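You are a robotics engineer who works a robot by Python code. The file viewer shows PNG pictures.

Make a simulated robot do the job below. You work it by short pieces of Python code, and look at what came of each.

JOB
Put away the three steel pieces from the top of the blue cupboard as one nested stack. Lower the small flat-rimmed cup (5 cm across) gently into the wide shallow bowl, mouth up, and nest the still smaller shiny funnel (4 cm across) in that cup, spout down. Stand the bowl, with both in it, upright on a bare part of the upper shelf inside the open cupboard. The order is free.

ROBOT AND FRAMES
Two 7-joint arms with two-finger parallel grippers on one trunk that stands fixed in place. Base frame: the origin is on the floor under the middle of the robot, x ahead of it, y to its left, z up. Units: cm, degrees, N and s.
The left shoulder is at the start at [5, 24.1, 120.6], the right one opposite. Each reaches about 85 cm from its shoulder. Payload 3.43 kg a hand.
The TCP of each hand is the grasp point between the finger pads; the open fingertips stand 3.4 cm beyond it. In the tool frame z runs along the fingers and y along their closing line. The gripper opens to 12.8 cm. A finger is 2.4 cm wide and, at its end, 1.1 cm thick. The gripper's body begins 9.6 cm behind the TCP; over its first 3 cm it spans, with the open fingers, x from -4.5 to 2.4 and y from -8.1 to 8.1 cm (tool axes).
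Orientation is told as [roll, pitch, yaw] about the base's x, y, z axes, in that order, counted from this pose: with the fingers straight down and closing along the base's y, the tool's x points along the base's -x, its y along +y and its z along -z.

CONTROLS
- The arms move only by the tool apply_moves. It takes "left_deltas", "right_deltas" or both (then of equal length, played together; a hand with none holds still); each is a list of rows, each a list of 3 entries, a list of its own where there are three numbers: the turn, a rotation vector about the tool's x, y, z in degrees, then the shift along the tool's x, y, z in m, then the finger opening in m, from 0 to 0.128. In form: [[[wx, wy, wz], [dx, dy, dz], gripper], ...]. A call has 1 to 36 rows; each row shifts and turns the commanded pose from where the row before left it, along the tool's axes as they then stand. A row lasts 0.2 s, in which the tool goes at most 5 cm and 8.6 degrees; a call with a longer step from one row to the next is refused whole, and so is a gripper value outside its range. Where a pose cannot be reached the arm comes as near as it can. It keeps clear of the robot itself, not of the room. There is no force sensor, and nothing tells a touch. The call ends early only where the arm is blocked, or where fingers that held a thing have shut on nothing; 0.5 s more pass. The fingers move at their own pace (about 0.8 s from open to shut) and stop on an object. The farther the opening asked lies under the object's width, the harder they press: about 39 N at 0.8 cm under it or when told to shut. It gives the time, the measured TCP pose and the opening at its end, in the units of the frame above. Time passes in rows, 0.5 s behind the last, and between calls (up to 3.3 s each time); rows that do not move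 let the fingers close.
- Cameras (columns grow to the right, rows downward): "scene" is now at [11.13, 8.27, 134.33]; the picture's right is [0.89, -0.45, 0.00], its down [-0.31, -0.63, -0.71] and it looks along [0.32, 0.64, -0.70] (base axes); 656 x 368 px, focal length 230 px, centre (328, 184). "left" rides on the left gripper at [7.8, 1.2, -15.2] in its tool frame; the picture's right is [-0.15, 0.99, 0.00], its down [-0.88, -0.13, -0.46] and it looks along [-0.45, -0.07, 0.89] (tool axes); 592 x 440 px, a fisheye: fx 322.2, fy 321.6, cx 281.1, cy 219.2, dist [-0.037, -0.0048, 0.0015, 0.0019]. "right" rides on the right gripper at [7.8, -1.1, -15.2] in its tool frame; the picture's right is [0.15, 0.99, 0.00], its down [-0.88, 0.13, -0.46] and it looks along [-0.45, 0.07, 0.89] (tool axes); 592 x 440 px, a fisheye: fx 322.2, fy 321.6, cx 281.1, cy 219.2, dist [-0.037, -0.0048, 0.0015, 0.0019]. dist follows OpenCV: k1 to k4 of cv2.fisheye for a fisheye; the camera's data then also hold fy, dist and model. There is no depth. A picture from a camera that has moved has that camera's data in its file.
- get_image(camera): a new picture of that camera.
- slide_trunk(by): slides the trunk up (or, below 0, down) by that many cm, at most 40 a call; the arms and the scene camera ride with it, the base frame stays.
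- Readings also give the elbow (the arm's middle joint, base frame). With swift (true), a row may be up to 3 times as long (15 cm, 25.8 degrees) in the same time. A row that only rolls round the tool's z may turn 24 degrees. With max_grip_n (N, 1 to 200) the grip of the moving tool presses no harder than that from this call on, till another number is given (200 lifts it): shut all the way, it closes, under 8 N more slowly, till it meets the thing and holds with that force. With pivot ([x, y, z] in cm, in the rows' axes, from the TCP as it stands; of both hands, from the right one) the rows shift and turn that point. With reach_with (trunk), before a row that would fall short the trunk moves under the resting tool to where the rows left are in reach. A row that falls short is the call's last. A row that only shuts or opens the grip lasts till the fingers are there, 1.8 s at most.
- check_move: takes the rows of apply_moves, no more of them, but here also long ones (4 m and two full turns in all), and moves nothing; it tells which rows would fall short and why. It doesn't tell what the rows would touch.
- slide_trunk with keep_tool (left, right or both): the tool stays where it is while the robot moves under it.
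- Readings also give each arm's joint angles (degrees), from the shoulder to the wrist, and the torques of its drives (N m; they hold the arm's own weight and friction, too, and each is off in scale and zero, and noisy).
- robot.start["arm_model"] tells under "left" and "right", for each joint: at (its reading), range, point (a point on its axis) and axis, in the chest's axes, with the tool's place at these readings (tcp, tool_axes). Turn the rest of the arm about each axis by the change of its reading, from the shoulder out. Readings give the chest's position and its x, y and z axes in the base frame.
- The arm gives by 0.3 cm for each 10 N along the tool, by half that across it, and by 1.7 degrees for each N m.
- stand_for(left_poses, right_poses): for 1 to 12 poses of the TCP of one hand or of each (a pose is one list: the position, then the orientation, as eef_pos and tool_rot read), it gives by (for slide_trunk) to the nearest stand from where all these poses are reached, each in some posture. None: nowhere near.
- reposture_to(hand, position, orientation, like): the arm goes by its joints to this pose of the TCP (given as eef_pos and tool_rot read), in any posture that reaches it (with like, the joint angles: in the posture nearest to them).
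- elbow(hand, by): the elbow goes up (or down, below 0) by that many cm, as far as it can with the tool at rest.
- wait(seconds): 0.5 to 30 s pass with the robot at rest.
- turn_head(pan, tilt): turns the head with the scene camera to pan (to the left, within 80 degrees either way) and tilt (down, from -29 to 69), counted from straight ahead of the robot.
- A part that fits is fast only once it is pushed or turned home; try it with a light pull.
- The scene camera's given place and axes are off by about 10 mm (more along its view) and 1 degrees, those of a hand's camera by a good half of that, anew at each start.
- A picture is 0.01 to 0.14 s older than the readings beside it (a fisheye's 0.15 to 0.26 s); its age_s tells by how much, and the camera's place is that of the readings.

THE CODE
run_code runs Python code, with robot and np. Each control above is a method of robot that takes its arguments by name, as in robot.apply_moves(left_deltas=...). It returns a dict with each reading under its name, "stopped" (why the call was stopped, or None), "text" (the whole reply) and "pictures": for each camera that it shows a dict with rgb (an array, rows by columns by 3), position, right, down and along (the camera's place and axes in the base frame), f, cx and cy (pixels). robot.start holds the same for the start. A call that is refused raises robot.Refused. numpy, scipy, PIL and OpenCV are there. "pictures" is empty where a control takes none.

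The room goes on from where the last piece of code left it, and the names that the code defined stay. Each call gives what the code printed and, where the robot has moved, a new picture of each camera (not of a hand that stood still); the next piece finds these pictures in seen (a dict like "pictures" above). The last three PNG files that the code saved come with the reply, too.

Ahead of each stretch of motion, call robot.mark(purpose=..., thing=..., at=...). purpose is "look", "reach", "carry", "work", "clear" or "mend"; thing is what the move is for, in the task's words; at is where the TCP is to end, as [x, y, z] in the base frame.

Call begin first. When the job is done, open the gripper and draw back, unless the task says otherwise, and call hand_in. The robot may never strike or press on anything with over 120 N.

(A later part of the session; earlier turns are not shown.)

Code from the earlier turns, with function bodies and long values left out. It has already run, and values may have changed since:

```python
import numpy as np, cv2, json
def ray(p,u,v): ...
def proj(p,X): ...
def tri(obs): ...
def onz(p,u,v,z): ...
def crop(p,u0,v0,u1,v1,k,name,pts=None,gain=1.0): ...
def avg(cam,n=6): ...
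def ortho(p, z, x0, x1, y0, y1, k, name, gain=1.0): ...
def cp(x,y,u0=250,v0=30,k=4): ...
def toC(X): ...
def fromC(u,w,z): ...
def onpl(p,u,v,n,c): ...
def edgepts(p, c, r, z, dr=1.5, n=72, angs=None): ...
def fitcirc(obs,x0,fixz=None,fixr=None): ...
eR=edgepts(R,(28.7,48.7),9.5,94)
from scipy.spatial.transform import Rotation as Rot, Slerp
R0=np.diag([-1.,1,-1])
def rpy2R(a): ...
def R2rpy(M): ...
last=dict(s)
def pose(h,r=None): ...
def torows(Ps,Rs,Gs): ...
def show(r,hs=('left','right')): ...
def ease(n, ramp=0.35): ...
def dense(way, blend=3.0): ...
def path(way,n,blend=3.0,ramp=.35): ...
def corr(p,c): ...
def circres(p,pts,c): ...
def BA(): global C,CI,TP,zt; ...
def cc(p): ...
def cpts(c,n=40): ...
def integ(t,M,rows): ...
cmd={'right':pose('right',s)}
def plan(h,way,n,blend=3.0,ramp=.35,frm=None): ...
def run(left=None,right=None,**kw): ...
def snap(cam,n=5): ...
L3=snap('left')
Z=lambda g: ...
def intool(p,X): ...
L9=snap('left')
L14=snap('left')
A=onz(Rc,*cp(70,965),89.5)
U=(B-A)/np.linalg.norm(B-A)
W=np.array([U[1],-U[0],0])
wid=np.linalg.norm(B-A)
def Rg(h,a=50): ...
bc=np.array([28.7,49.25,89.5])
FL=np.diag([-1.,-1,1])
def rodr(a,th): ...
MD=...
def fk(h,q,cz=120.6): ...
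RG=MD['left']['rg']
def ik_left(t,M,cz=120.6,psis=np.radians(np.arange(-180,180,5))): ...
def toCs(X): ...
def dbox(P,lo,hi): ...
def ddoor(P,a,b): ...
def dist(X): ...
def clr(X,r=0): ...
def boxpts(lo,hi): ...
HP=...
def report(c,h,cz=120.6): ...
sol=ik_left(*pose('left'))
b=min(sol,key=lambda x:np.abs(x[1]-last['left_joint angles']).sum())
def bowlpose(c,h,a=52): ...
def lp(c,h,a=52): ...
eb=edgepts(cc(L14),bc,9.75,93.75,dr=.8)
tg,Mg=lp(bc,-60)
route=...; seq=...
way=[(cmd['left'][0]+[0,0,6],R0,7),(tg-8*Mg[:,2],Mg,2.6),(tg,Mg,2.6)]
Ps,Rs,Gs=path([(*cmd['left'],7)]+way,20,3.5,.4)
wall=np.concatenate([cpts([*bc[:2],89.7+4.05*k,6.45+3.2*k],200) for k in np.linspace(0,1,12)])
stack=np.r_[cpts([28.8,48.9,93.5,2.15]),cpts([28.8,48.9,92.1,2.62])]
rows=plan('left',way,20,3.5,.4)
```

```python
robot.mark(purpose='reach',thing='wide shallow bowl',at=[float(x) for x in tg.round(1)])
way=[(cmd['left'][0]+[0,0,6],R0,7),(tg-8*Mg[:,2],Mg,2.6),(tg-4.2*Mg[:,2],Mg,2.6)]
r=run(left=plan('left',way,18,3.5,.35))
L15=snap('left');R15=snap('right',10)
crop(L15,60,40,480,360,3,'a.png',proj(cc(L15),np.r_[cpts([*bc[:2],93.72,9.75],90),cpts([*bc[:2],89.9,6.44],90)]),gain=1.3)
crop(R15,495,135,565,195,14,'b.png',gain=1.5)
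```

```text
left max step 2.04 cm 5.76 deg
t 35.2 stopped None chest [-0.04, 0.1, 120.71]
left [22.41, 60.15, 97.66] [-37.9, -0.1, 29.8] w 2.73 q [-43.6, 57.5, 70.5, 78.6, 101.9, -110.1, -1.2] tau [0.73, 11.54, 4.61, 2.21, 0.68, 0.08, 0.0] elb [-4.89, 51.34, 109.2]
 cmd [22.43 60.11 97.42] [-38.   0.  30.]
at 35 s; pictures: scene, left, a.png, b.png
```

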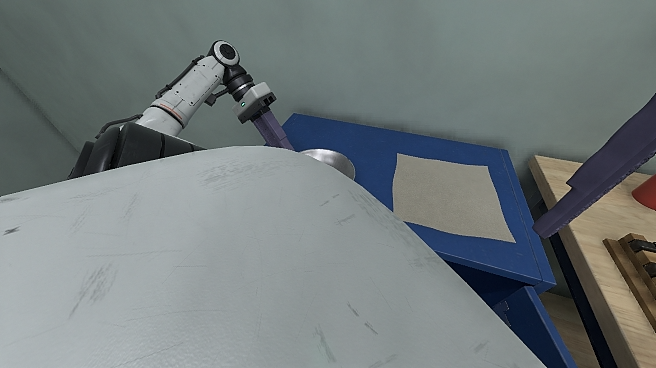

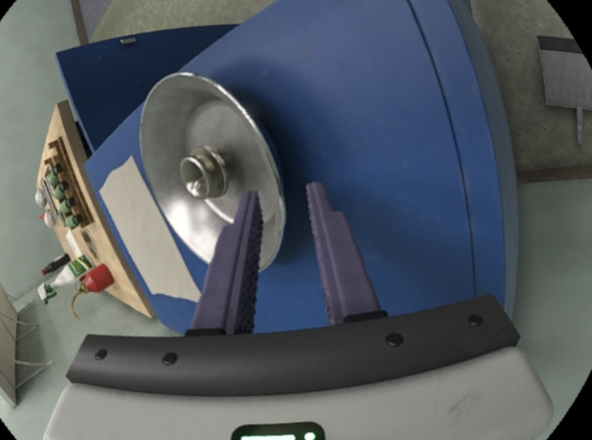

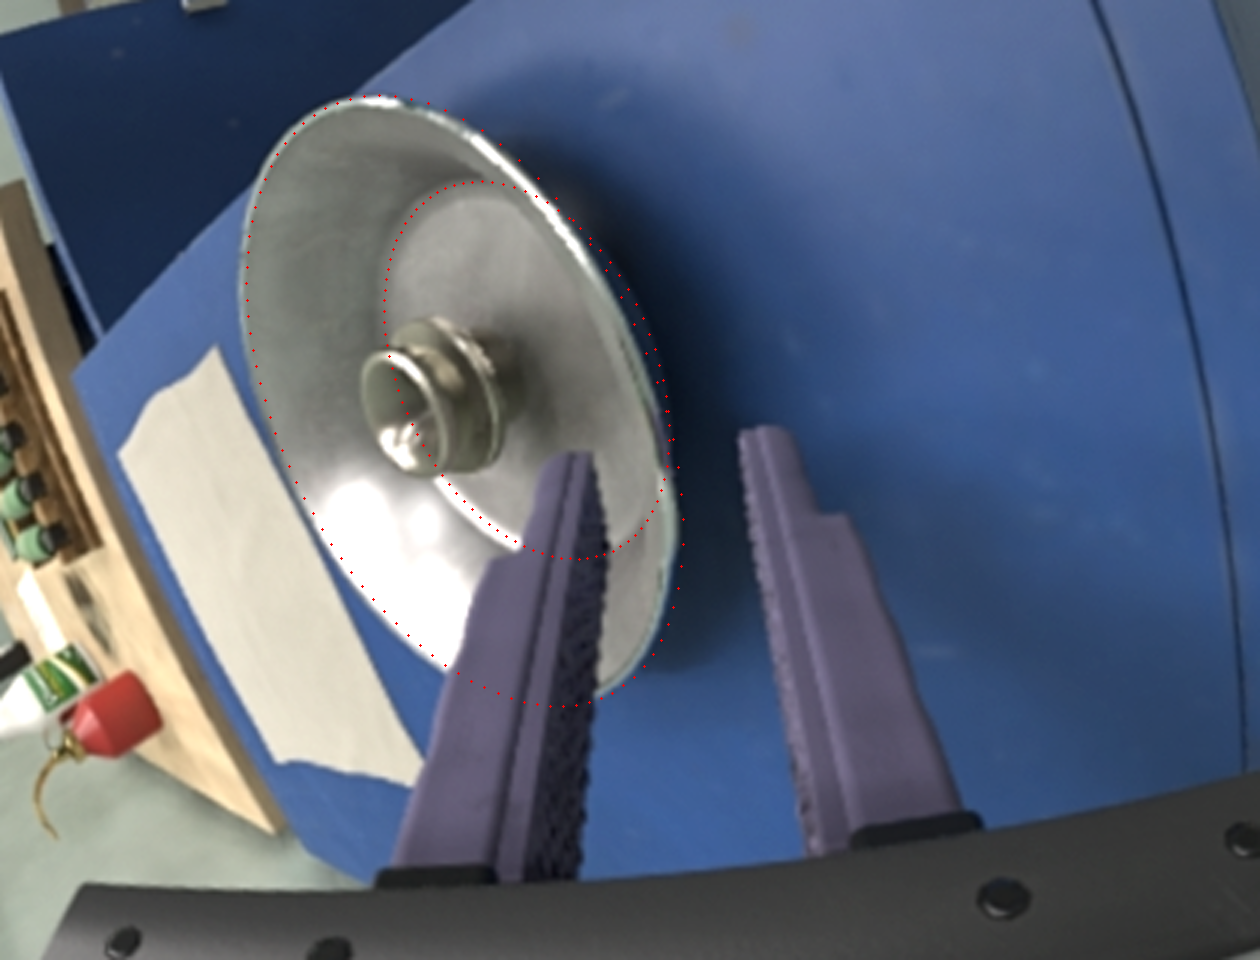

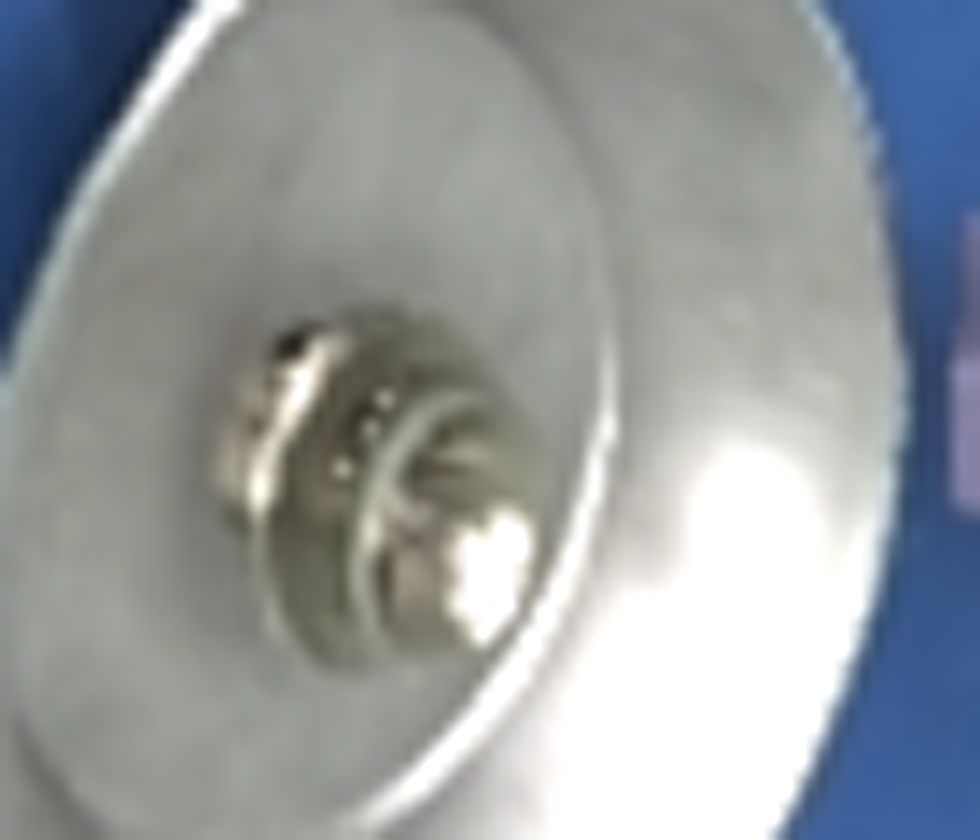

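```python
r=run(left=plan('left',[(tg+[0,0,-.05],Mg,2.4)],6,ramp=.5))
L16=snap('left')
crop(L16,60,20,480,360,3,'a.png',proj(cc(L16),np.r_[cpts([*bc[:2],93.72,9.75],90),cpts([*bc[:2],89.9,6.44],90)]),gain=1.3)
```

```text
left max step 1.29 cm 0.0 deg
t 36.6 stopped None chest [-0.04, 0.09, 120.68]
left [23.83, 57.85, 94.3] [-37.9, 0.0, 29.7] w 2.43 q [-43.0, 54.9, 64.2, 83.2, 101.8, -103.8, -0.1] tau [1.15, 10.14, 5.35, 2.53, 0.64, 0.02, -0.01] elb [-5.94, 50.53, 108.09]
 cmd [23.72 57.87 94.06] [-38.   0.  30.]
at 37 s; pictures: scene, left, a.png
```

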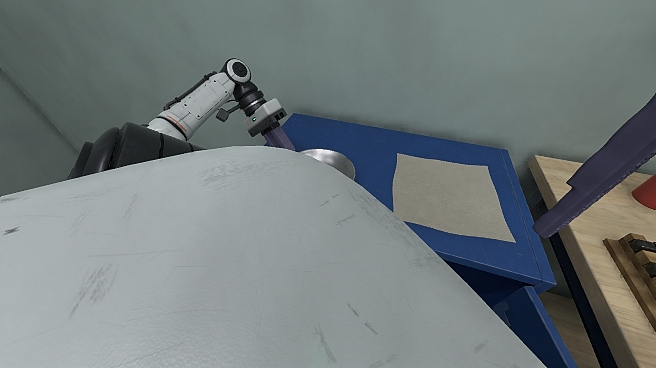

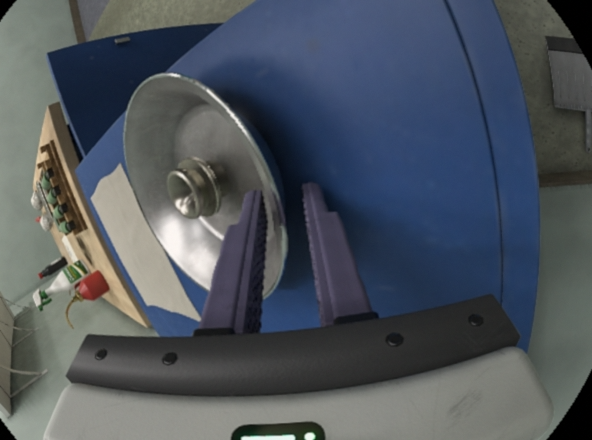

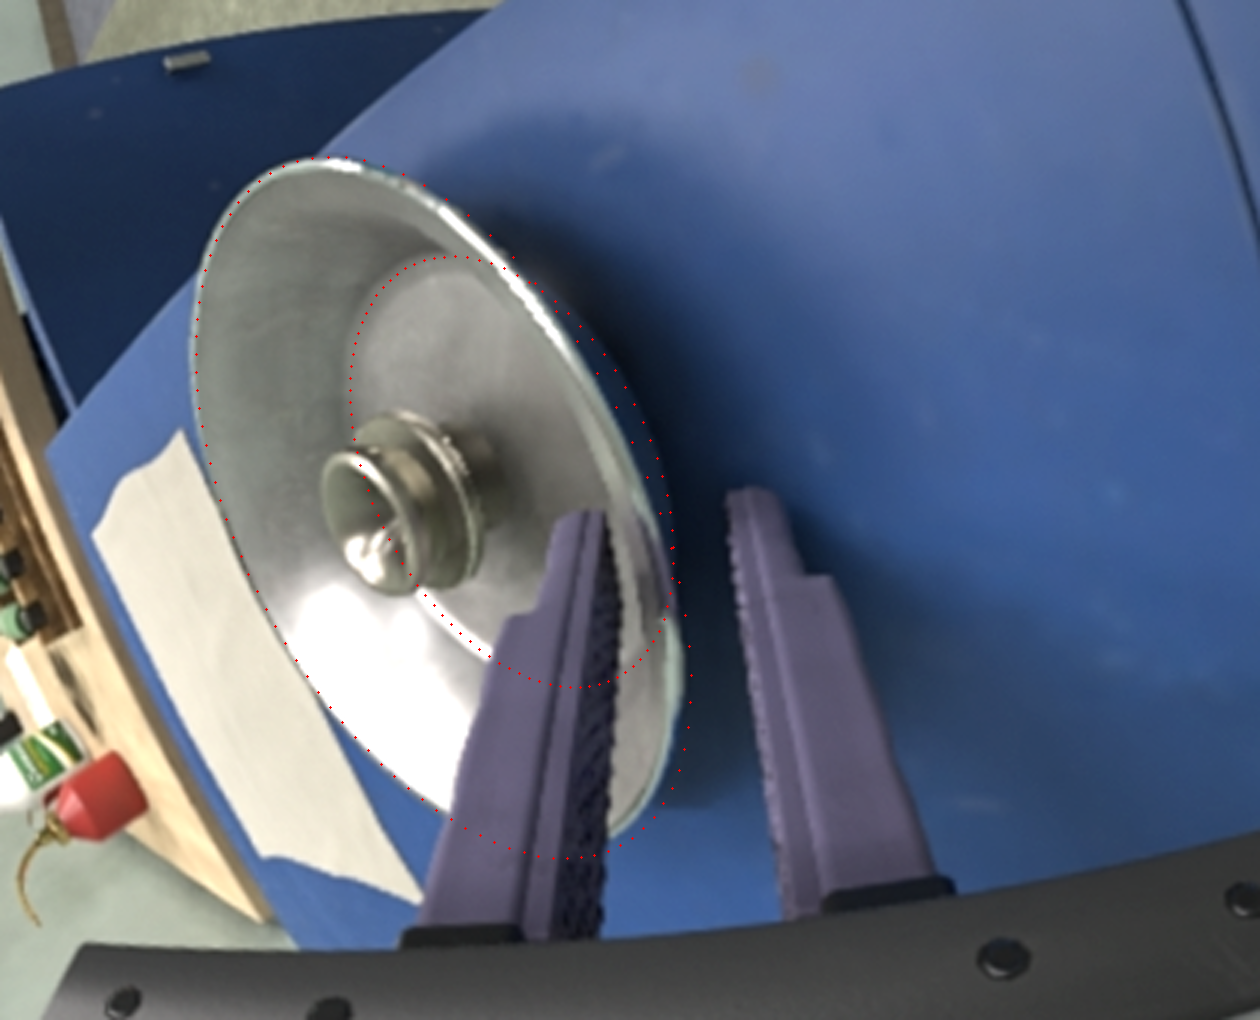

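```python
r=run(left=[Z(1.2),Z(0)],max_grip_n=40)
L17=snap('left');R17=snap('right',8)
crop(L17,60,20,480,360,3,'a.png',proj(cc(L17),np.r_[cpts([*bc[:2],93.72,9.75],90),cpts([*bc[:2],89.9,6.44],90)]),gain=1.3)
crop(R17,480,110,592,240,8,'b.png',eR,gain=1.2)
```

```text
t 37.8 stopped None chest [-0.05, 0.06, 120.68]
left [23.88, 57.66, 94.46] [-38.2, -0.4, 29.8] w 0.86 q [-42.9, 54.8, 64.3, 83.2, 101.9, -103.9, -0.2] tau [-0.05, 9.52, 3.97, 1.86, -0.08, -0.01, 0.07] elb [-5.94, 50.53, 108.09]
 cmd [23.72 57.87 94.06] [-38.   0.  30.]
at 38 s; pictures: scene, left, a.png, b.png
```

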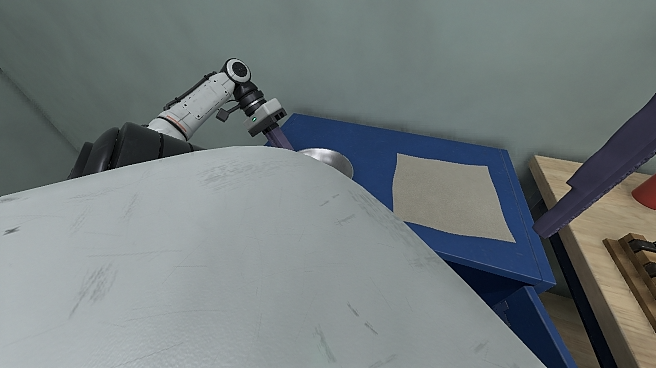

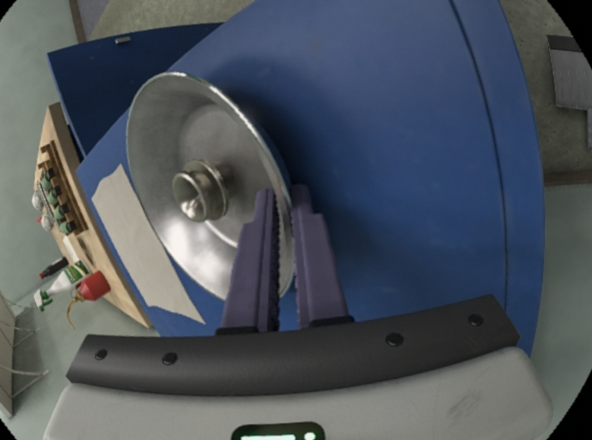

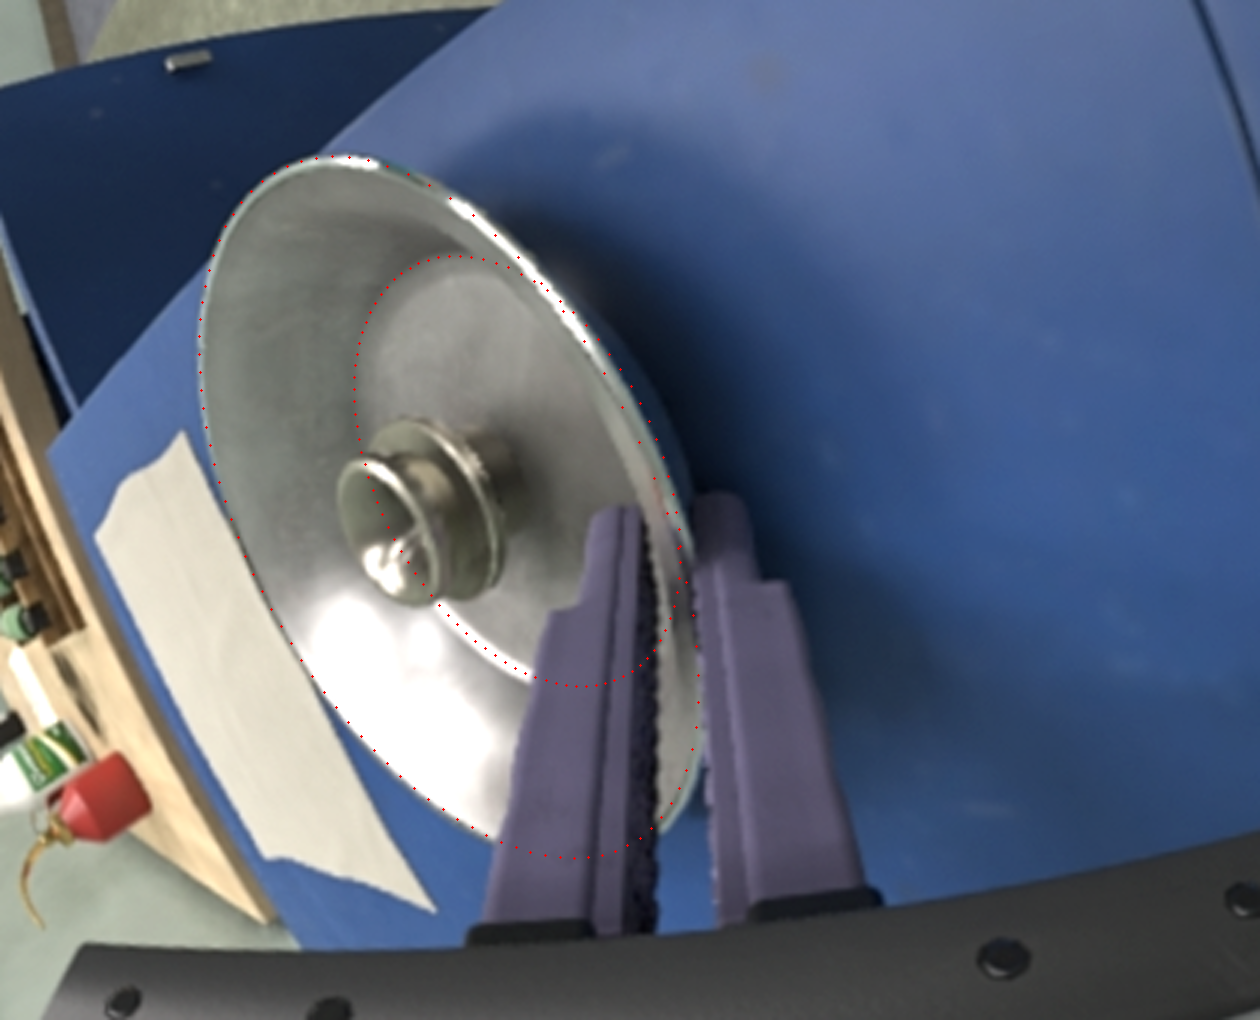

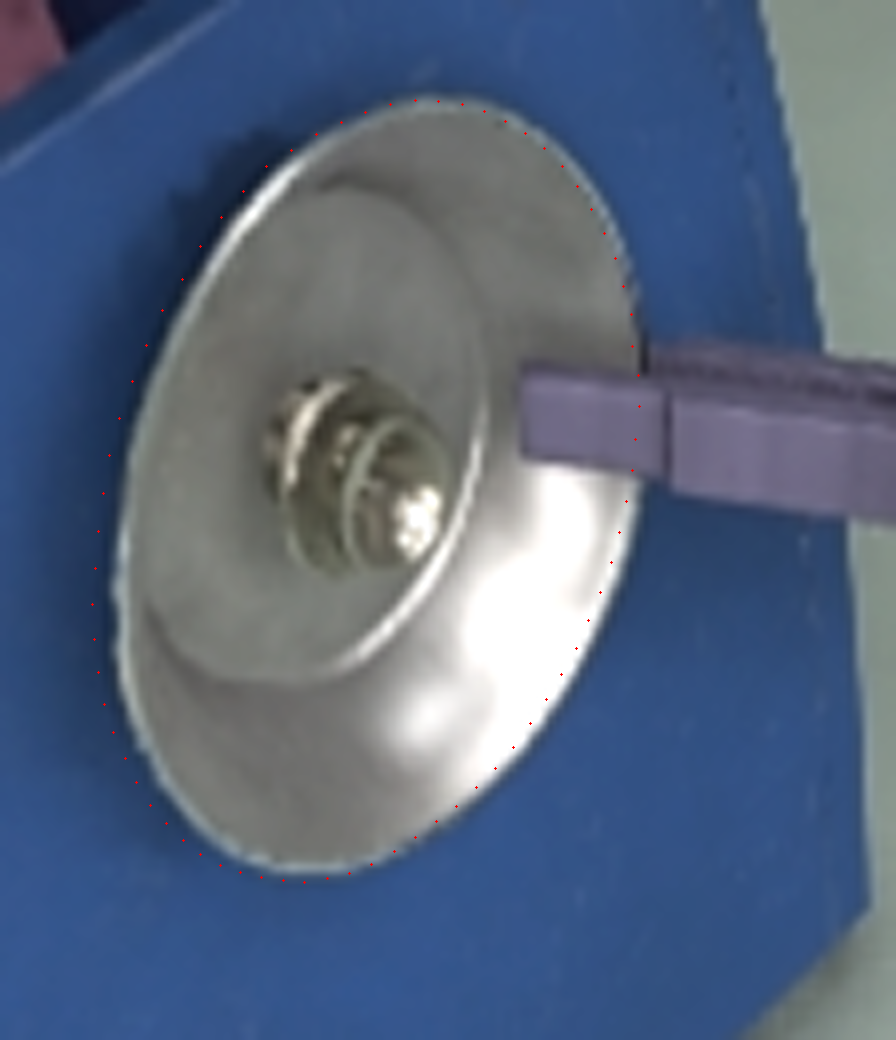

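```python
def armrep(t,M,cz=120.6):
    sol=[x for x in ik_left(t,M,cz,np.radians(np.arange(-40,120,3))) if x[1][1]<90 or True]
    out=[]
    for ps,q,mg,E,Wp,Sh in sol:
        l=np.linspace(0,1,8)[:,None];out.append((ps,q,E,clr(np.r_[Sh+(E-Sh)*l,E+(Wp-E)*l],np.r_[np.full(8,6),np.linspace(6,4.5,8)])))
    return out
route=[(52,11.3,94.5,-60),(34,0,95,-72),(18,-14,94.5,-84),(14,-22,87,-86),(13.5,-24,78,-78),(15,-17,68,-55),(16,-5,59,-25)]
Ps,Rs,Gs=path([(*lp(fromC(u,w,z),h),0) for u,w,z,h in route],24,6,.05)
for t,M in zip(Ps,Rs):
    o=armrep(t,M);w=min(o,key=lambda x:x[3][0]);o2=[x for x in o if x[1][5]>-106];lo=min(o2,key=lambda x:x[2][2])
    print(toC(t).round(0),'hand',clr(t+HP@M.T),'worst',round(w[0]),w[3],'| low',round(lo[0]),lo[1].round(0),toC(lo[2]).round(0),lo[3])
robot.mark(purpose='carry',thing='bowl with cup and funnel',at=[float(x) for x in lp(fromC(17,16.5,46),18)[0].round(1)])
r=run(left=plan('left',[(tg+[0,0,4.5],Mg,0)],7,ramp=.5))
L18=snap('left');R18=snap('right',8);S18=snap('scene')
crop(L18,60,20,480,360,3,'a.png',proj(cc(L17),np.r_[cpts([*bc[:2],93.72,9.75],90),cpts([*bc[:2],89.9,6.44],90)]),gain=1.3)
crop(R18,480,110,592,240,8,'b.png',proj(cc(R18),cpts([*bc[:2],93.72+4.3,9.75],90)),gain=1.2)
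```

```text
[62. 14. 99.] hand (7.8, 'top') worst 8 (14.4, 'ldoor') | low 20 [ -50.   59.   72.   84.  107. -106.    4.] [ 78. -12. 111.] (17.8, 'ldoor')
[60. 13. 99.] hand (7.8, 'top') worst 8 (13.9, 'ldoor') | low 20 [ -49.   58.   71.   88.  108. -105.    6.] [ 78. -12. 110.] (17.4, 'ldoor')
[56. 11. 99.] hand (7.9, 'top') worst 5 (11.9, 'ldoor') | low 17 [ -43.   56.   68.   96.  106. -106.   12.] [ 77. -12. 109.] (15.5, 'ldoor')
[53.  9. 99.] hand (8.0, 'top') worst 5 (10.9, 'ldoor') | low 17 [ -40.   55.   64.  103.  106. -104.   17.] [ 77. -12. 108.] (14.6, 'ldoor')
[49.  8. 99.] hand (8.1, 'top') worst 5 (9.9, 'ldoor') | low 14 [ -33.   53.   58.  109.  104. -105.   23.] [ 75. -11. 106.] (12.6, 'ldoor')
[ 46.   6. 100.] hand (8.2, 'top') worst 2 (8.4, 'ldoor') | low 14 [ -27.   53.   52.  115.  103. -104.   28.] [ 74. -10. 105.] (11.6, 'ldoor')
[ 42.   4. 100.] hand (8.2, 'top') worst 2 (7.4, 'top') | low 14 [ -21.   52.   45.  119.  102. -104.   33.] [ 72.  -9. 103.] (10.5, 'ldoor')
[39.  1. 99.] hand (8.1, 'top') worst 2 (6.0, 'top') | low 14 [ -13.   51.   37.  124.   99. -104.   38.] [ 70.  -8. 102.] (8.8, 'top')
[35. -1. 99.] hand (8.0, 'top') worst 5 (5.1, 'top') | low 14 [  -6.   48.   28.  128.   96. -105.   44.] [ 68.  -7. 100.] (6.9, 'top')
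[32. -3. 99.] hand (8.0, 'top') worst 8 (4.0, 'top') | low 17 [   1.   46.   18.  130.   93. -104.   48.] [ 65.  -6. 100.] (5.5, 'top')
[29. -6. 99.] hand (8.5, 'top') worst 11 (3.0, 'top') | low 20 [   9.   42.    8.  132.   89. -104.   53.] [62. -5. 98.] (4.1, 'top')
[26. -8. 98.] hand (9.1, 'top') worst 14 (2.6, 'top') | low 23 [  13.   37.    0.  133.   84. -105.   55.] [59. -5. 97.] (2.9, 'top')
[ 24. -11.  96.] hand (9.2, 'top') worst 26 (2.8, 'top') | low 26 [  11.   32.   -5.  134.   76. -104.   55.] [58. -7. 95.] (2.8, 'top')
[ 23. -14.  93.] hand (6.8, 'top') worst 38 (3.0, 'top') | low 26 [   8.   26.  -10.  135.   67. -104.   53.] [ 56. -10.  93.] (4.6, 'top')
[ 22. -16.  90.] hand (5.6, 'top') worst 44 (3.4, 'top') | low 20 [   1.   17.  -10.  134.   55. -106.   47.] [ 55. -16.  91.] (9.0, 'top')
[ 22. -17.  87.] hand (5.6, 'top') worst 53 (4.0, 'top') | low 11 [  -8.    7.   -8.  134.   44. -105.   38.] [ 55. -22.  90.] (11.9, 'top')
[ 22. -18.  83.] hand (6.6, 'top') worst 56 (4.7, 'top') | low 5 [-16.   2.  -7. 132.  36. -99.  31.] [ 56. -27.  90.] (11.4, 'top')
[ 23. -18.  80.] hand (7.1, 'top') worst 62 (5.4, 'top') | low 5 [-22.   3.  -6. 130.  34. -90.  31.] [ 59. -29.  91.] (9.8, 'top')
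[ 24. -17.  77.] hand (7.4, 'top') worst 41 (6.0, 'ldoor') | low 2 [-26.   1.  -4. 127.  32. -82.  29.] [ 60. -32.  92.] (8.7, 'top')
[ 24. -16.  74.] hand (7.8, 'top') worst 86 (5.6, 'top') | low 2 [-29.   1.  -3. 123.  32. -73.  31.] [ 61. -33.  93.] (8.3, 'top')
[ 25. -14.  71.] hand (8.2, 'top') worst 92 (4.5, 'top') | low 2 [-31.   1.  -2. 119.  31. -64.  34.] [ 61. -33.  93.] (8.4, 'top')
[ 25. -13.  69.] hand (8.4, 'top') worst 101 (3.4, 'top') | low 2 [-31.   1.  -2. 115.  29. -57.  39.] [ 61. -33.  93.] (8.6, 'top')
[ 25. -11.  67.] hand (7.8, 'post') worst 116 (2.4, 'top') | low 2 [-30.   1.  -3. 110.  26. -49.  46.] [ 61. -33.  93.] (8.7, 'post')
[25. -9. 65.] hand (7.1, 'post') worst 107 (1.5, 'top') | low 5 [-29.   3.  -5. 104.  21. -42.  57.] [ 61. -31.  92.] (8.9, 'post')
[25. -8. 64.] hand (6.7, 'post') worst 110 (1.1, 'top') | low 5 [-28.   3.  -5. 102.  19. -39.  60.] [ 61. -31.  92.] (8.9, 'post')
left max step 1.28 cm 0.0 deg
t 39.6 stopped None chest [-0.02, 0.13, 120.68]
left [23.7, 57.95, 98.86] [-38.0, -0.1, 29.8] w 0.86 q [-43.4, 57.1, 70.6, 84.3, 103.4, -109.2, 4.5] tau [1.95, 11.92, 5.9, 2.45, 1.55, 0.11, 0.03] elb [-4.84, 51.14, 108.9]
 cmd [23.72 57.87 98.61] [-38.   0.  30.]
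at 40 s; pictures: scene, left, a.png, b.png
```

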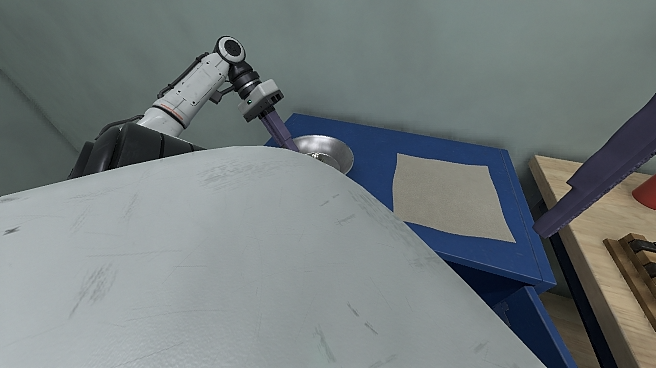

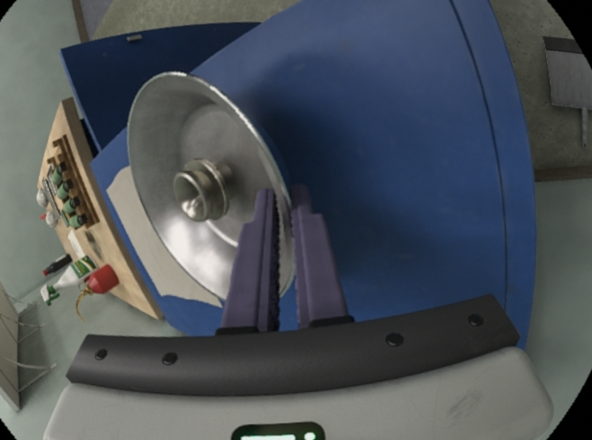

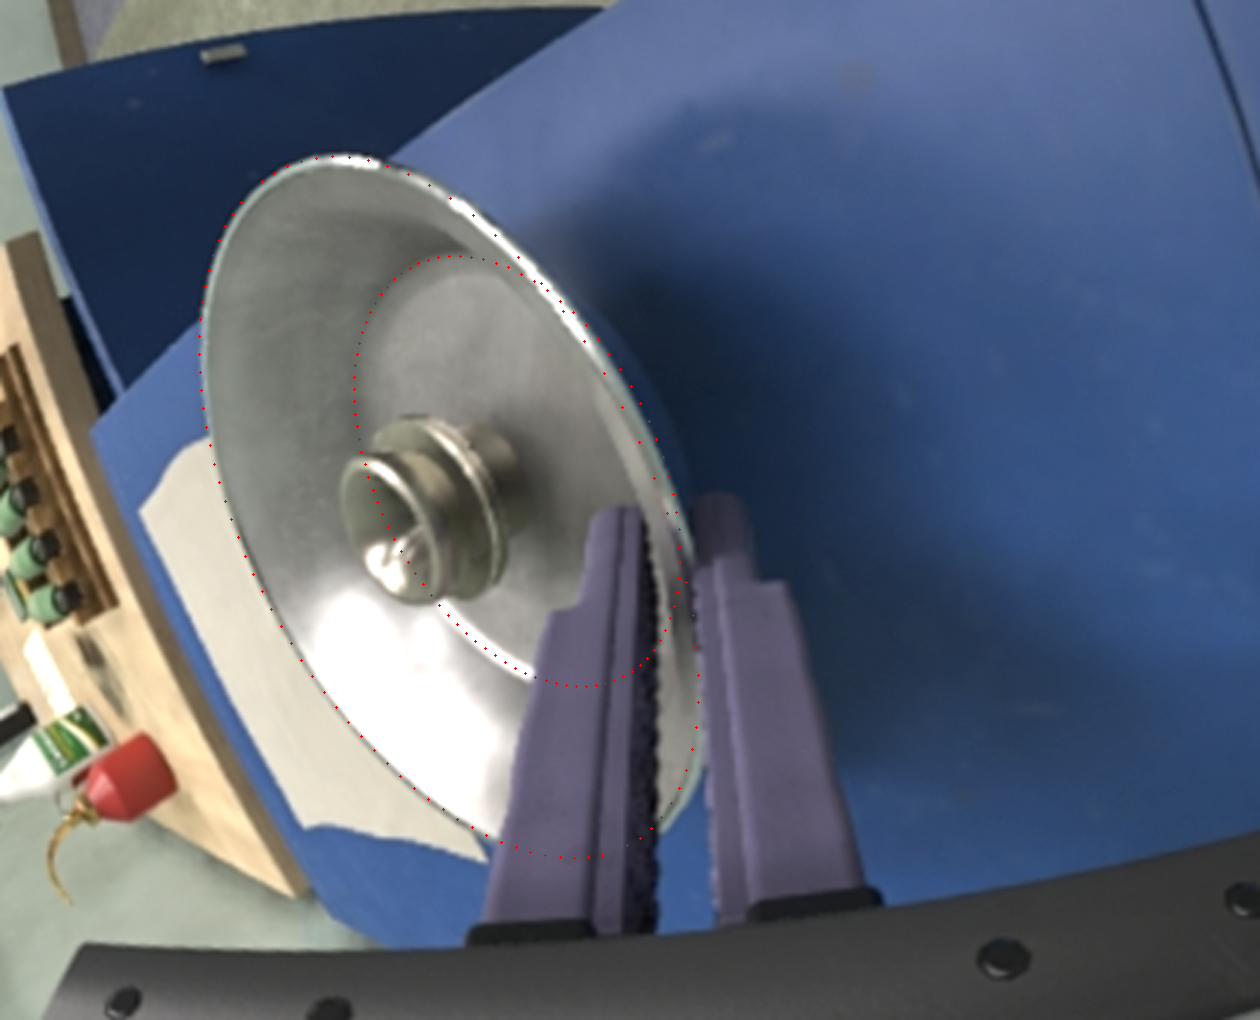

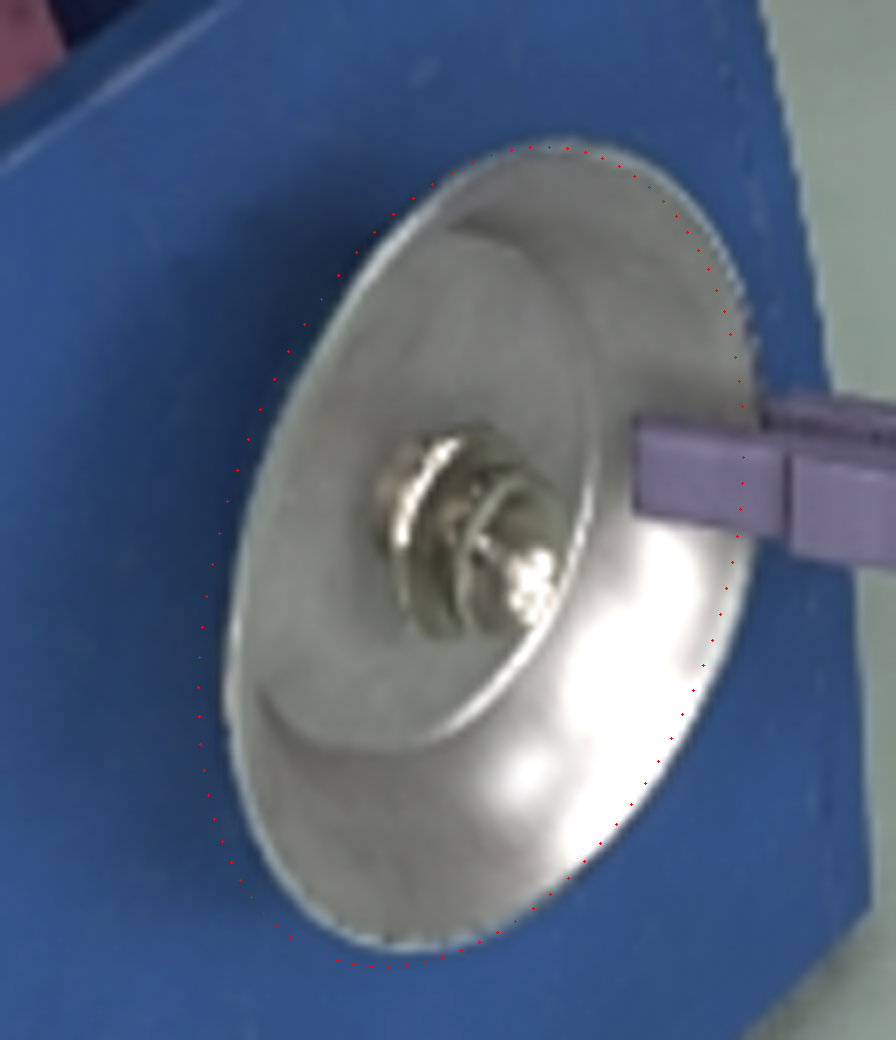

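```python
tr,Mr=pose('right')
RH=np.r_[boxpts([-1.2,-8.1,-9.6],[1.2,-6.4,3.4]),boxpts([-1.2,6.4,-9.6],[1.2,8.1,3.4]),boxpts([-4.5,-8.1,-14],[2.4,8.1,-9.6])]@Mr.T+tr
from scipy.spatial import cKDTree
RHt=cKDTree(RH)
def score(u,w,z,h):
    c=fromC(u,w,z);t,M=lp(c,h)
    sol=ik_left(t,M,120.6,np.radians(np.arange(-20,70,6)))
    if not sol:return None
    l=np.linspace(0,1,6)[:,None]
    X=np.concatenate([np.r_[Sh+(E-Sh)*l,E+(Wp-E)*l] for ps,q,mg,E,Wp,Sh in sol]);rad=np.tile(np.r_[np.full(6,6),np.linspace(6,4.5,6)],len(sol))
    H=t+HP@M.T
    return dict(arm=clr(X,rad)[0],hand=clr(H)[0],bowl=clr(np.r_[cpts([c[0],c[1],z+4.2,9.8]),cpts([c[0],c[1],z,6.7])])[0],rh=round(RHt.query(H)[0].min(),1),q4=round(sol[0][1][3]))
for z in (98,95,91,86,80,74):
    res=[]
    for u in (12,14,17,20):
        for w in(-14,-18,-22,-26,-30):
            for h in (-70,-80,-90,-100):
                sc=score(u,w,z,h)
                if sc and sc['q4']<=137: res.append((min(sc['arm'],sc['hand'],sc['bowl'],sc['rh']),u,w,h,sc))
    res.sort(key=lambda x:-x[0]);print(z)
    for x in res[:4]:print('   ',x)
for p in [(30,-2,98,-70),(22,-8,99,-75),(17,-13,99,-78),(17,-13,101,-78),(14,-18,98,-80),(14,-18,100,-80),(13,-23,95,-82)]:print(p,score(*p))
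```

```text
98
    (5.6, 14, -14, -100, {'arm': 5.6, 'hand': 11.7, 'bowl': 11.2, 'rh': np.float64(7.5), 'q4': 112})
    (5.5, 12, -14, -100, {'arm': 5.5, 'hand': 11.7, 'bowl': 11.2, 'rh': np.float64(8.1), 'q4': 109})
    (5.1, 20, -14, -100, {'arm': 5.1, 'hand': 11.7, 'bowl': 11.2, 'rh': np.float64(8.6), 'q4': 120})
    (4.5, 17, -14, -100, {'arm': 4.5, 'hand': 11.7, 'bowl': 11.2, 'rh': np.float64(7.5), 'q4': 116})
95
    (4.0, 14, -14, -100, {'arm': 4.0, 'hand': 8.9, 'bowl': 9.1, 'rh': np.float64(9.0), 'q4': 112})
    (3.9, 12, -14, -100, {'arm': 3.9, 'hand': 8.9, 'bowl': 9.1, 'rh': np.float64(9.3), 'q4': 109})
    (3.5, 20, -14, -100, {'arm': 3.5, 'hand': 8.9, 'bowl': 9.1, 'rh': np.float64(10.4), 'q4': 120})
    (3.0, 17, -14, -100, {'arm': 3.0, 'hand': 8.9, 'bowl': 9.1, 'rh': np.float64(9.3), 'q4': 116})
91
    (4.6, 20, -14, -80, {'arm': 4.6, 'hand': 7.3, 'bowl': 7.1, 'rh': np.float64(12.1), 'q4': 136})
    (3.6, 20, -18, -90, {'arm': 3.6, 'hand': 8.7, 'bowl': 10.0, 'rh': np.float64(10.6), 'q4': 135})
    (3.4, 17, -14, -80, {'arm': 3.4, 'hand': 7.3, 'bowl': 7.1, 'rh': np.float64(10.6), 'q4': 133})
    (3.1, 20, -14, -90, {'arm': 3.1, 'hand': 6.2, 'bowl': 7.1, 'rh': np.float64(12.5), 'q4': 127})
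86
    (4.0, 17, -18, -80, {'arm': 5.1, 'hand': 4.0, 'bowl': 8.2, 'rh': np.float64(13.8), 'q4': 136})
    (3.8, 17, -22, -90, {'arm': 3.8, 'hand': 4.8, 'bowl': 9.2, 'rh': np.float64(13.2), 'q4': 134})
    (3.8, 20, -26, -100, {'arm': 3.8, 'hand': 6.4, 'bowl': 12.9, 'rh': np.float64(12.1), 'q4': 136})
    (3.7, 12, -14, -70, {'arm': 3.7, 'hand': 3.7, 'bowl': 3.8, 'rh': np.float64(13.0), 'q4': 132})
80
    (5.6, 20, -26, -90, {'arm': 6.4, 'hand': 5.6, 'bowl': 12.4, 'rh': np.float64(16.5), 'q4': 136})
    (4.7, 17, -26, -90, {'arm': 4.7, 'hand': 5.6, 'bowl': 9.5, 'rh': np.float64(14.9), 'q4': 133})
    (4.5, 20, -30, -100, {'arm': 4.5, 'hand': 7.5, 'bowl': 13.3, 'rh': np.float64(13.6), 'q4': 134})
    (4.4, 14, -22, -80, {'arm': 4.6, 'hand': 4.4, 'bowl': 5.7, 'rh': np.float64(15.2), 'q4': 131})
74
    (6.1, 17, -26, -80, {'arm': 6.1, 'hand': 8.2, 'bowl': 9.5, 'rh': np.float64(19.7), 'q4': 130})
    (6.1, 20, -26, -70, {'arm': 6.1, 'hand': 11.6, 'bowl': 12.4, 'rh': np.float64(22.3), 'q4': 137})
    (6.0, 20, -30, -90, {'arm': 6.0, 'hand': 9.0, 'bowl': 13.3, 'rh': np.float64(19.2), 'q4': 131})
    (5.8, 20, -22, -70, {'arm': 5.8, 'hand': 7.6, 'bowl': 11.6, 'rh': np.float64(23.2), 'q4': 134})
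(30, -2, 98, -70) {'arm': 7.5, 'hand': 11.3, 'bowl': 8.5, 'rh': np.float64(21.9), 'q4': 125}
(22, -8, 99, -75) {'arm': 3.6, 'hand': 12.3, 'bowl': 9.6, 'rh': np.float64(12.4), 'q4': 132}
(17, -13, 99, -78) {'arm': 3.1, 'hand': 13.4, 'bowl': 11.4, 'rh': np.float64(6.0), 'q4': 135}
(17, -13, 101, -78) {'arm': 4.4, 'hand': 15.2, 'bowl': 13.1, 'rh': np.float64(5.3), 'q4': 134}
(14, -18, 98, -80) {'arm': 1.9, 'hand': 15.0, 'bowl': 13.6, 'rh': np.float64(2.2), 'q4': 138}
(14, -18, 100, -80) {'arm': 2.4, 'hand': 16.6, 'bowl': 15.3, 'rh': np.float64(0.9), 'q4': 138}
(13, -23, 95, -82) {'arm': 2.0, 'hand': 14.1, 'bowl': 11.4, 'rh': np.float64(3.5), 'q4': 142}
at 40 s; pictures: none, as the robot has not moved
```

```python
route=[(34,0,95,-68),(20.5,-14,93,-81),(17,-20,86,-83),(16,-23,78,-78),(15.5,-16,67,-53)]
way=[(*lp(fromC(u,w,z),h),0) for u,w,z,h in route]
Ps,Rs,Gs=path([(*cmd['left'],0)]+way,34,7,.25)
tb,Mb=lp(bc,-60);foot_in_tool=Mb.T@(bc-tb)
worst={}
for t,M in zip(Ps,Rs):
    c=toC(t+M@foot_in_tool);h=np.degrees(np.arctan2(M[1,2],M[0,2]));sc=score(*c,h)
    for k,v in sc.items(): worst[k]=(max if k=='q4' else min)(worst.get(k,v),v)
print(worst)
rows=plan('left',way,34,7,.25);ck=robot.check_move(left_deltas=rows)['text'];print(ck)
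if 'every row' in ck and min(worst['arm'],worst['hand'],worst['bowl'])>3:
    r=run(left=rows)
    L19=snap('left');R19=snap('right',8)
    crop(L19,0,0,592,440,2,'a.png',gain=1.5);crop(R19,170,0,570,300,3,'b.png',gain=1.6)
```

```text
{'arm': 4.3, 'hand': 4.1, 'bowl': 4.5, 'rh': np.float64(11.2), 'q4': 138}
left max step 2.9 cm 4.62 deg
left hand would fall short: row 24, 25, 26, 27, 28, 29, 30, 31, 32 (row 24: joint 1 at its end (1 is at the shoulder); short by 2.3 cm and 2.0 degrees; another posture of the arm reaches the last pose; with reach_with the robot looks for a place from which the rows are in reach)
at 40 s; pictures: scene
```

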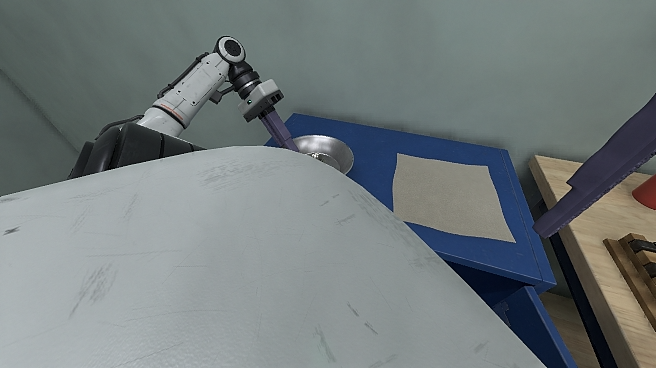

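```python
def mk(route,n,blend=7,ramp=.25):
    way=[(*lp(fromC(u,w,z),h),0) for u,w,z,h in route]
    return path([(*cmd['left'],0)]+way,n,blend,ramp)
def ws(P):
    worst={}
    for t,M in zip(P[0],P[1]):
        c=toC(t+M@foot_in_tool);h=np.degrees(np.arctan2(M[1,2],M[0,2]));sc=score(*c,h)
        if sc is None: return None
        for k,v in sc.items(): worst[k]=(max if k=='q4' else min)(worst.get(k,v),float(v))
    return worst
V={'a':route,
'b':[(34,0,93.5,-70),(18,-14,93.5,-82),(14,-22,87,-86),(13.5,-24,78,-78),(15,-17,68,-55)],
'c':[(34,0,95,-72),(19,-14,93,-84),(15.5,-21,86,-86),(14.5,-24,78,-80),(15,-17,67,-57)],
'd':[(34,0,95,-72),(18,-14,93,-90),(16,-22,87,-92),(16,-26,78,-88),(15,-19,66,-62)],
'e':[(34,0,95,-65),(17,-13,93,-78),(14,-18,86,-78),(14,-20,78,-72),(15,-16,67,-55)]}
for k,rt in V.items():
    P=mk(rt,34);print(k,ws(P),robot.check_move(left_deltas=torows(*P))['text'][:200])
P=mk(route,34);rows=torows(*P)
for i in (14,16,18,20,22,24,26):
    sol=ik_left(P[0][i],P[1][i],120.6,np.radians(np.arange(0,130,15)))
    print(i,toC(P[0][i]));
    for x in sol: print('    ',round(x[0]),x[1].round(0),toC(x[3]).round(0))
```

```text
a {'arm': 4.3, 'hand': 4.1, 'bowl': 4.5, 'rh': 11.2, 'q4': 138.0} left hand would fall short: row 24, 25, 26, 27, 28, 29, 30, 31, 32 (row 24: joint 1 at its end (1 is at the shoulder); short by 2.3 cm and 2.0 degrees; another posture of the arm reaches the last pose
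b {'arm': 3.1, 'hand': 5.6, 'bowl': 4.0, 'rh': 9.4, 'q4': 135.0} left hand would fall short: row 24, 25, 26, 27, 28, 29, 30, 31, 32 (row 24: joint 1, 2, 7 at its end (1 is at the shoulder); short by 1.5 cm and 1.0 degrees; another posture of the arm reaches the las
c {'arm': 3.3, 'hand': 4.4, 'bowl': 4.5, 'rh': 10.5, 'q4': 134.0} left hand would fall short: row 24, 25, 26, 27, 28, 29, 30, 31, 32 (row 24: joint 1 at its end (1 is at the shoulder); short by 2.5 cm and 2.0 degrees; another posture of the arm reaches the last pose
d {'arm': 2.5, 'hand': 4.5, 'bowl': 4.5, 'rh': 10.1, 'q4': 132.0} left hand would fall short: row 24, 25, 26, 27, 28, 29, 30, 31, 32 (row 24: joint 1, 2 at its end (1 is at the shoulder); short by 1.8 cm and 1.0 degrees; another posture of the arm reaches the last p
e {'arm': 3.3, 'hand': 3.5, 'bowl': 4.4, 'rh': 10.2, 'q4': 135.0} left hand would fall short: row 24, 25, 26, 27, 28, 29, 30, 31, 32 (row 24: joint 1, 7 at its end (1 is at the shoulder); short by 0.6 cm and 0.0 degrees; another posture of the arm reaches the last p
14 [37.63 -0.68 98.85]
     15 [ -16.   48.   36.  129.   97. -102.   43.] [ 71.  -9. 101.]
     15 [ 164.  132. -144.  129.   97. -102.   43.] [ 71.  -9. 101.]
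     30 [-30.  59.  41. 129. 103. -88.  40.] [ 75.  -9. 107.]
     30 [ 150.  121. -139.  129.  103.  -88.   40.] [ 75.  -9. 107.]
     45 [-52.  68.  54. 129. 110. -75.  36.] [ 77.  -8. 113.]
     45 [ 128.  112. -126.  129.  110.  -75.   36.] [ 77.  -8. 113.]
     60 [ 90. 107. -97. 129. 118. -62.  30.] [ 77.  -7. 120.]
     75 [ 47. 109. -63. 129. 129. -51.  21.] [ 76.  -6. 127.]
     90 [ 20. 118. -44. 129. 145. -41.   7.] [ 73.  -6. 133.]
16 [33.28 -4.27 98.26]
     15 [  -5.   43.   23.  134.   91. -104.   49.] [66. -8. 98.]
     30 [-13.  56.  23. 134.  96. -90.  48.] [ 71.  -6. 104.]
     45 [-26.  68.  28. 134. 102. -76.  45.] [ 74.  -5. 110.]
     60 [-56.  79.  51. 134. 109. -63.  41.] [ 75.  -4. 117.]
     60 [ 124.  101. -129.  134.  109.  -63.   41.] [ 75.  -4. 117.]
     75 [ 45. 100. -58. 134. 118. -50.  35.] [ 74.  -3. 124.]
     90 [  9. 111. -29. 134. 132. -39.  23.] [ 72.  -3. 131.]
     105 [ -4. 123. -23. 134. 154. -30.   4.] [ 68.  -3. 137.]
18 [29.21 -7.84 97.17]
     15 [   3.   34.   11.  137.   83. -108.   52.] [61. -8. 95.]
     30 [  0.  48.   7. 137.  88. -94.  54.] [ 66.  -6. 100.]
     45 [ -2.  61.   3. 137.  93. -80.  54.] [ 69.  -3. 106.]
     60 [ -2.  75.  -3. 137.  98. -66.  52.] [ 71.  -1. 113.]
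     75 [ 50.  88. -61. 137. 105. -52.  49.] [ 71.   0. 120.]
     90 [-21. 103.   4. 137. 115. -39.  42.] [ 69.   1. 127.]
     105 [-21. 117.  -2. 137. 132. -27.  27.] [ 66.   1. 133.]
20 [ 26.53 -11.3   93.76]
     15 [   1.   24.    4.  138.   70. -110.   49.] [ 58. -13.  92.]
     30 [  1.  38.  -2. 138.  76. -96.  53.] [63. -8. 96.]
     45 [  3.  52.  -9. 138.  81. -83.  56.] [ 66.  -4. 101.]
     60 [  9.  65. -21. 138.  85. -68.  58.] [ 68.  -1. 107.]
     75 [ 34.  76. -50. 138.  90. -54.  59.] [ 68.   2. 114.]
     90 [  98.   78. -119.  138.   95.  -40.   58.] [ 66.   4. 121.]
     105 [-50. 113.  24. 138. 104. -26.  54.] [ 63.   4. 127.]
     120 [-42. 126.  11. 138. 125. -13.  36.] [ 59.   4. 133.]
22 [ 24.91 -14.4   89.24]
     15 [  -6.   17.   -2.  137.   57. -106.   42.] [ 58. -18.  91.]
     30 [ -5.  31.  -8. 137.  63. -94.  49.] [ 62. -13.  94.]
     45 [ -1.  44. -17. 137.  68. -81.  55.] [65. -7. 98.]
     60 [  7.  57. -29. 137.  71. -68.  60.] [ 66.  -3. 103.]
     75 [ 27.  67. -53. 137.  74. -54.  65.] [ 66.   1. 109.]
     90 [ 65.  71. -94. 137.  76. -40.  70.] [ 64.   4. 115.]
     105 [ 100.   66. -133.  137.   75.  -27.   77.] [ 61.   6. 122.]
     120 [-64. 125.  27. 137.  68. -13.  90.] [ 56.   7. 127.]
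24 [ 24.49 -16.66  84.19]
     0 [ -16.    0.    0.  135.   39. -106.   26.] [ 56. -28.  90.]
     15 [-16.  14.  -6. 135.  47. -96.  37.] [ 60. -23.  91.]
     30 [-13.  27. -13. 135.  52. -85.  46.] [ 64. -17.  93.]
     45 [ -8.  40. -22. 135.  56. -74.  54.] [ 66. -11.  96.]
     60 [  1.  52. -35. 135.  58. -62.  63.] [ 66.  -5. 101.]
     75 [ 19.  62. -57. 135.  58. -50.  71.] [ 65.  -0. 106.]
     90 [ 49.  66. -90. 135.  56. -38.  82.] [ 63.   4. 111.]
     105 [  79.   62. -123.  135.   48.  -27.   98.] [ 59.   6. 116.]
     120 [  97.   52. -145.  135.   26.  -19.  127.] [ 54.   8. 121.]
26 [ 24.63 -16.76  79.6 ]
     0 [-24.  -0.  -0. 131.  35. -92.  25.] [ 58. -31.  91.]
     15 [-23.  13.  -7. 131.  41. -83.  36.] [ 63. -26.  92.]
     30 [-20.  26. -15. 131.  45. -74.  46.] [ 66. -20.  94.]
     45 [-15.  39. -24. 131.  47. -64.  57.] [ 68. -13.  96.]
     60 [ -5.  51. -38. 131.  47. -54.  68.] [ 68.  -7. 100.]
     75 [ 13.  60. -59. 131.  44. -44.  80.] [ 66.  -2. 104.]
     90 [ 40.  63. -90. 131.  37. -35.  97.] [ 63.   3. 108.]
     105 [  67.   59. -121.  131.   24.  -28.  120.] [ 58.   6. 113.]
     120 [  85.   51. -142.  131.    2.  -25.  150.] [ 53.   7. 117.]
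at 40 s; pictures: scene
```

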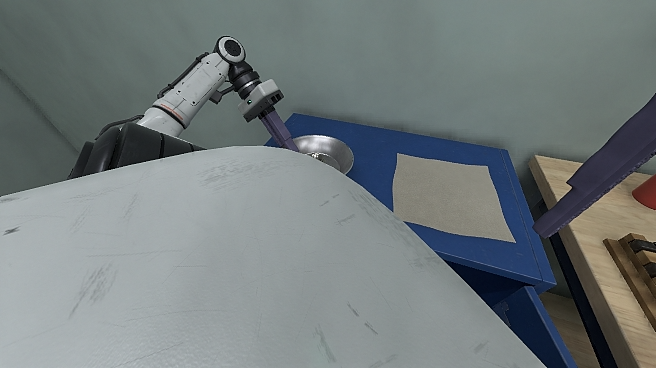

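```python
def ck(P): return robot.check_move(left_deltas=torows(*P))['text'][:170]
full=route+[(16,-5,59,-25),(16.5,6,54,0)]
for nm,rt in(('a',route),('full',full),('to78',route[:4]),('to86',route[:3]),('to93',route[:2])):
    seq=[cmd['left']]+[lp(fromC(u,w,z),h) for u,w,z,h in rt]
    print(nm,'long',ck(([q[0] for q in seq],[q[1] for q in seq],[0]*len(seq))))
    for n in(20,26,36): print(nm,n,ck(mk(rt,n)))
```

```text
a long left hand would fall short: row 4, 5 (row 4: joint 1 at its end (1 is at the shoulder); short by 5.1 cm and 3.0 degrees; another posture of the arm reaches the last pose;
a 20 left hand would fall short: row 14, 15, 16, 17, 18, 19 (row 14: joint 1, 7 at its end (1 is at the shoulder); short by 1.3 cm and 1.0 degrees; another posture of the arm 
a 26 left hand would fall short: row 18, 19, 20, 21, 22, 23, 24, 25 (row 18: joint 1 at its end (1 is at the shoulder); short by 2.0 cm and 1.0 degrees; another posture of the
a 36 left hand would fall short: row 25, 26, 27, 28, 29, 30, 31, 32, 33, 34 (row 25: joint 1, 7 at its end (1 is at the shoulder); short by 0.9 cm and 1.0 degrees; another pos
full long left hand would fall short: row 4, 5, 6, 7 (row 4: joint 1 at its end (1 is at the shoulder); short by 5.1 cm and 3.0 degrees; another posture of the arm reaches the last
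full 20 left hand would fall short: row 11, 12, 13, 14, 15, 16, 17, 18, 19, 20 (row 11: joint 1 at its end (1 is at the shoulder); short by 3.8 cm and 2.0 degrees; another postur
full 26 left hand would fall short: row 14, 15, 16, 17, 18, 19, 20, 21, 22, 23, 24, 25, 26 (row 14: joint 1, 7 at its end (1 is at the shoulder); short by 1.1 cm and 1.0 degrees;
full 36 left hand would fall short: row 19, 20, 21, 22, 23, 24, 25, 26, 27, 28, 29, 30, 31, 32, 33, 34 (row 19: joint 1 at its end (1 is at the shoulder); short by 0.8 cm and 0.0
to78 long left hand would fall short: row 4 (row 4: joint 1 at its end (1 is at the shoulder); short by 5.1 cm and 3.0 degrees; another posture of the arm reaches the last pose; wi
to78 20 left hand would fall short: row 17, 18, 19 (row 17: joint 1 at its end (1 is at the shoulder); short by 1.7 cm and 1.0 degrees; another posture of the arm reaches the las
to78 26 left hand would fall short: row 22, 23, 24, 25 (row 22: joint 1 at its end (1 is at the shoulder); short by 2.0 cm and 1.0 degrees; another posture of the arm reaches the
to78 36 left hand would fall short: row 31, 32, 33, 34 (row 31: joint 1, 7 at its end (1 is at the shoulder); short by 1.6 cm and 1.0 degrees; another posture of the arm reaches 
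to86 long every row is in reach
to86 20 every row is in reach
to86 26 every row is in reach
to86 36 every row is in reach
to93 long every row is in reach
to93 20 every row is in reach
to93 26 every row is in reach
to93 36 every row is in reach
at 40 s; pictures: scene
```

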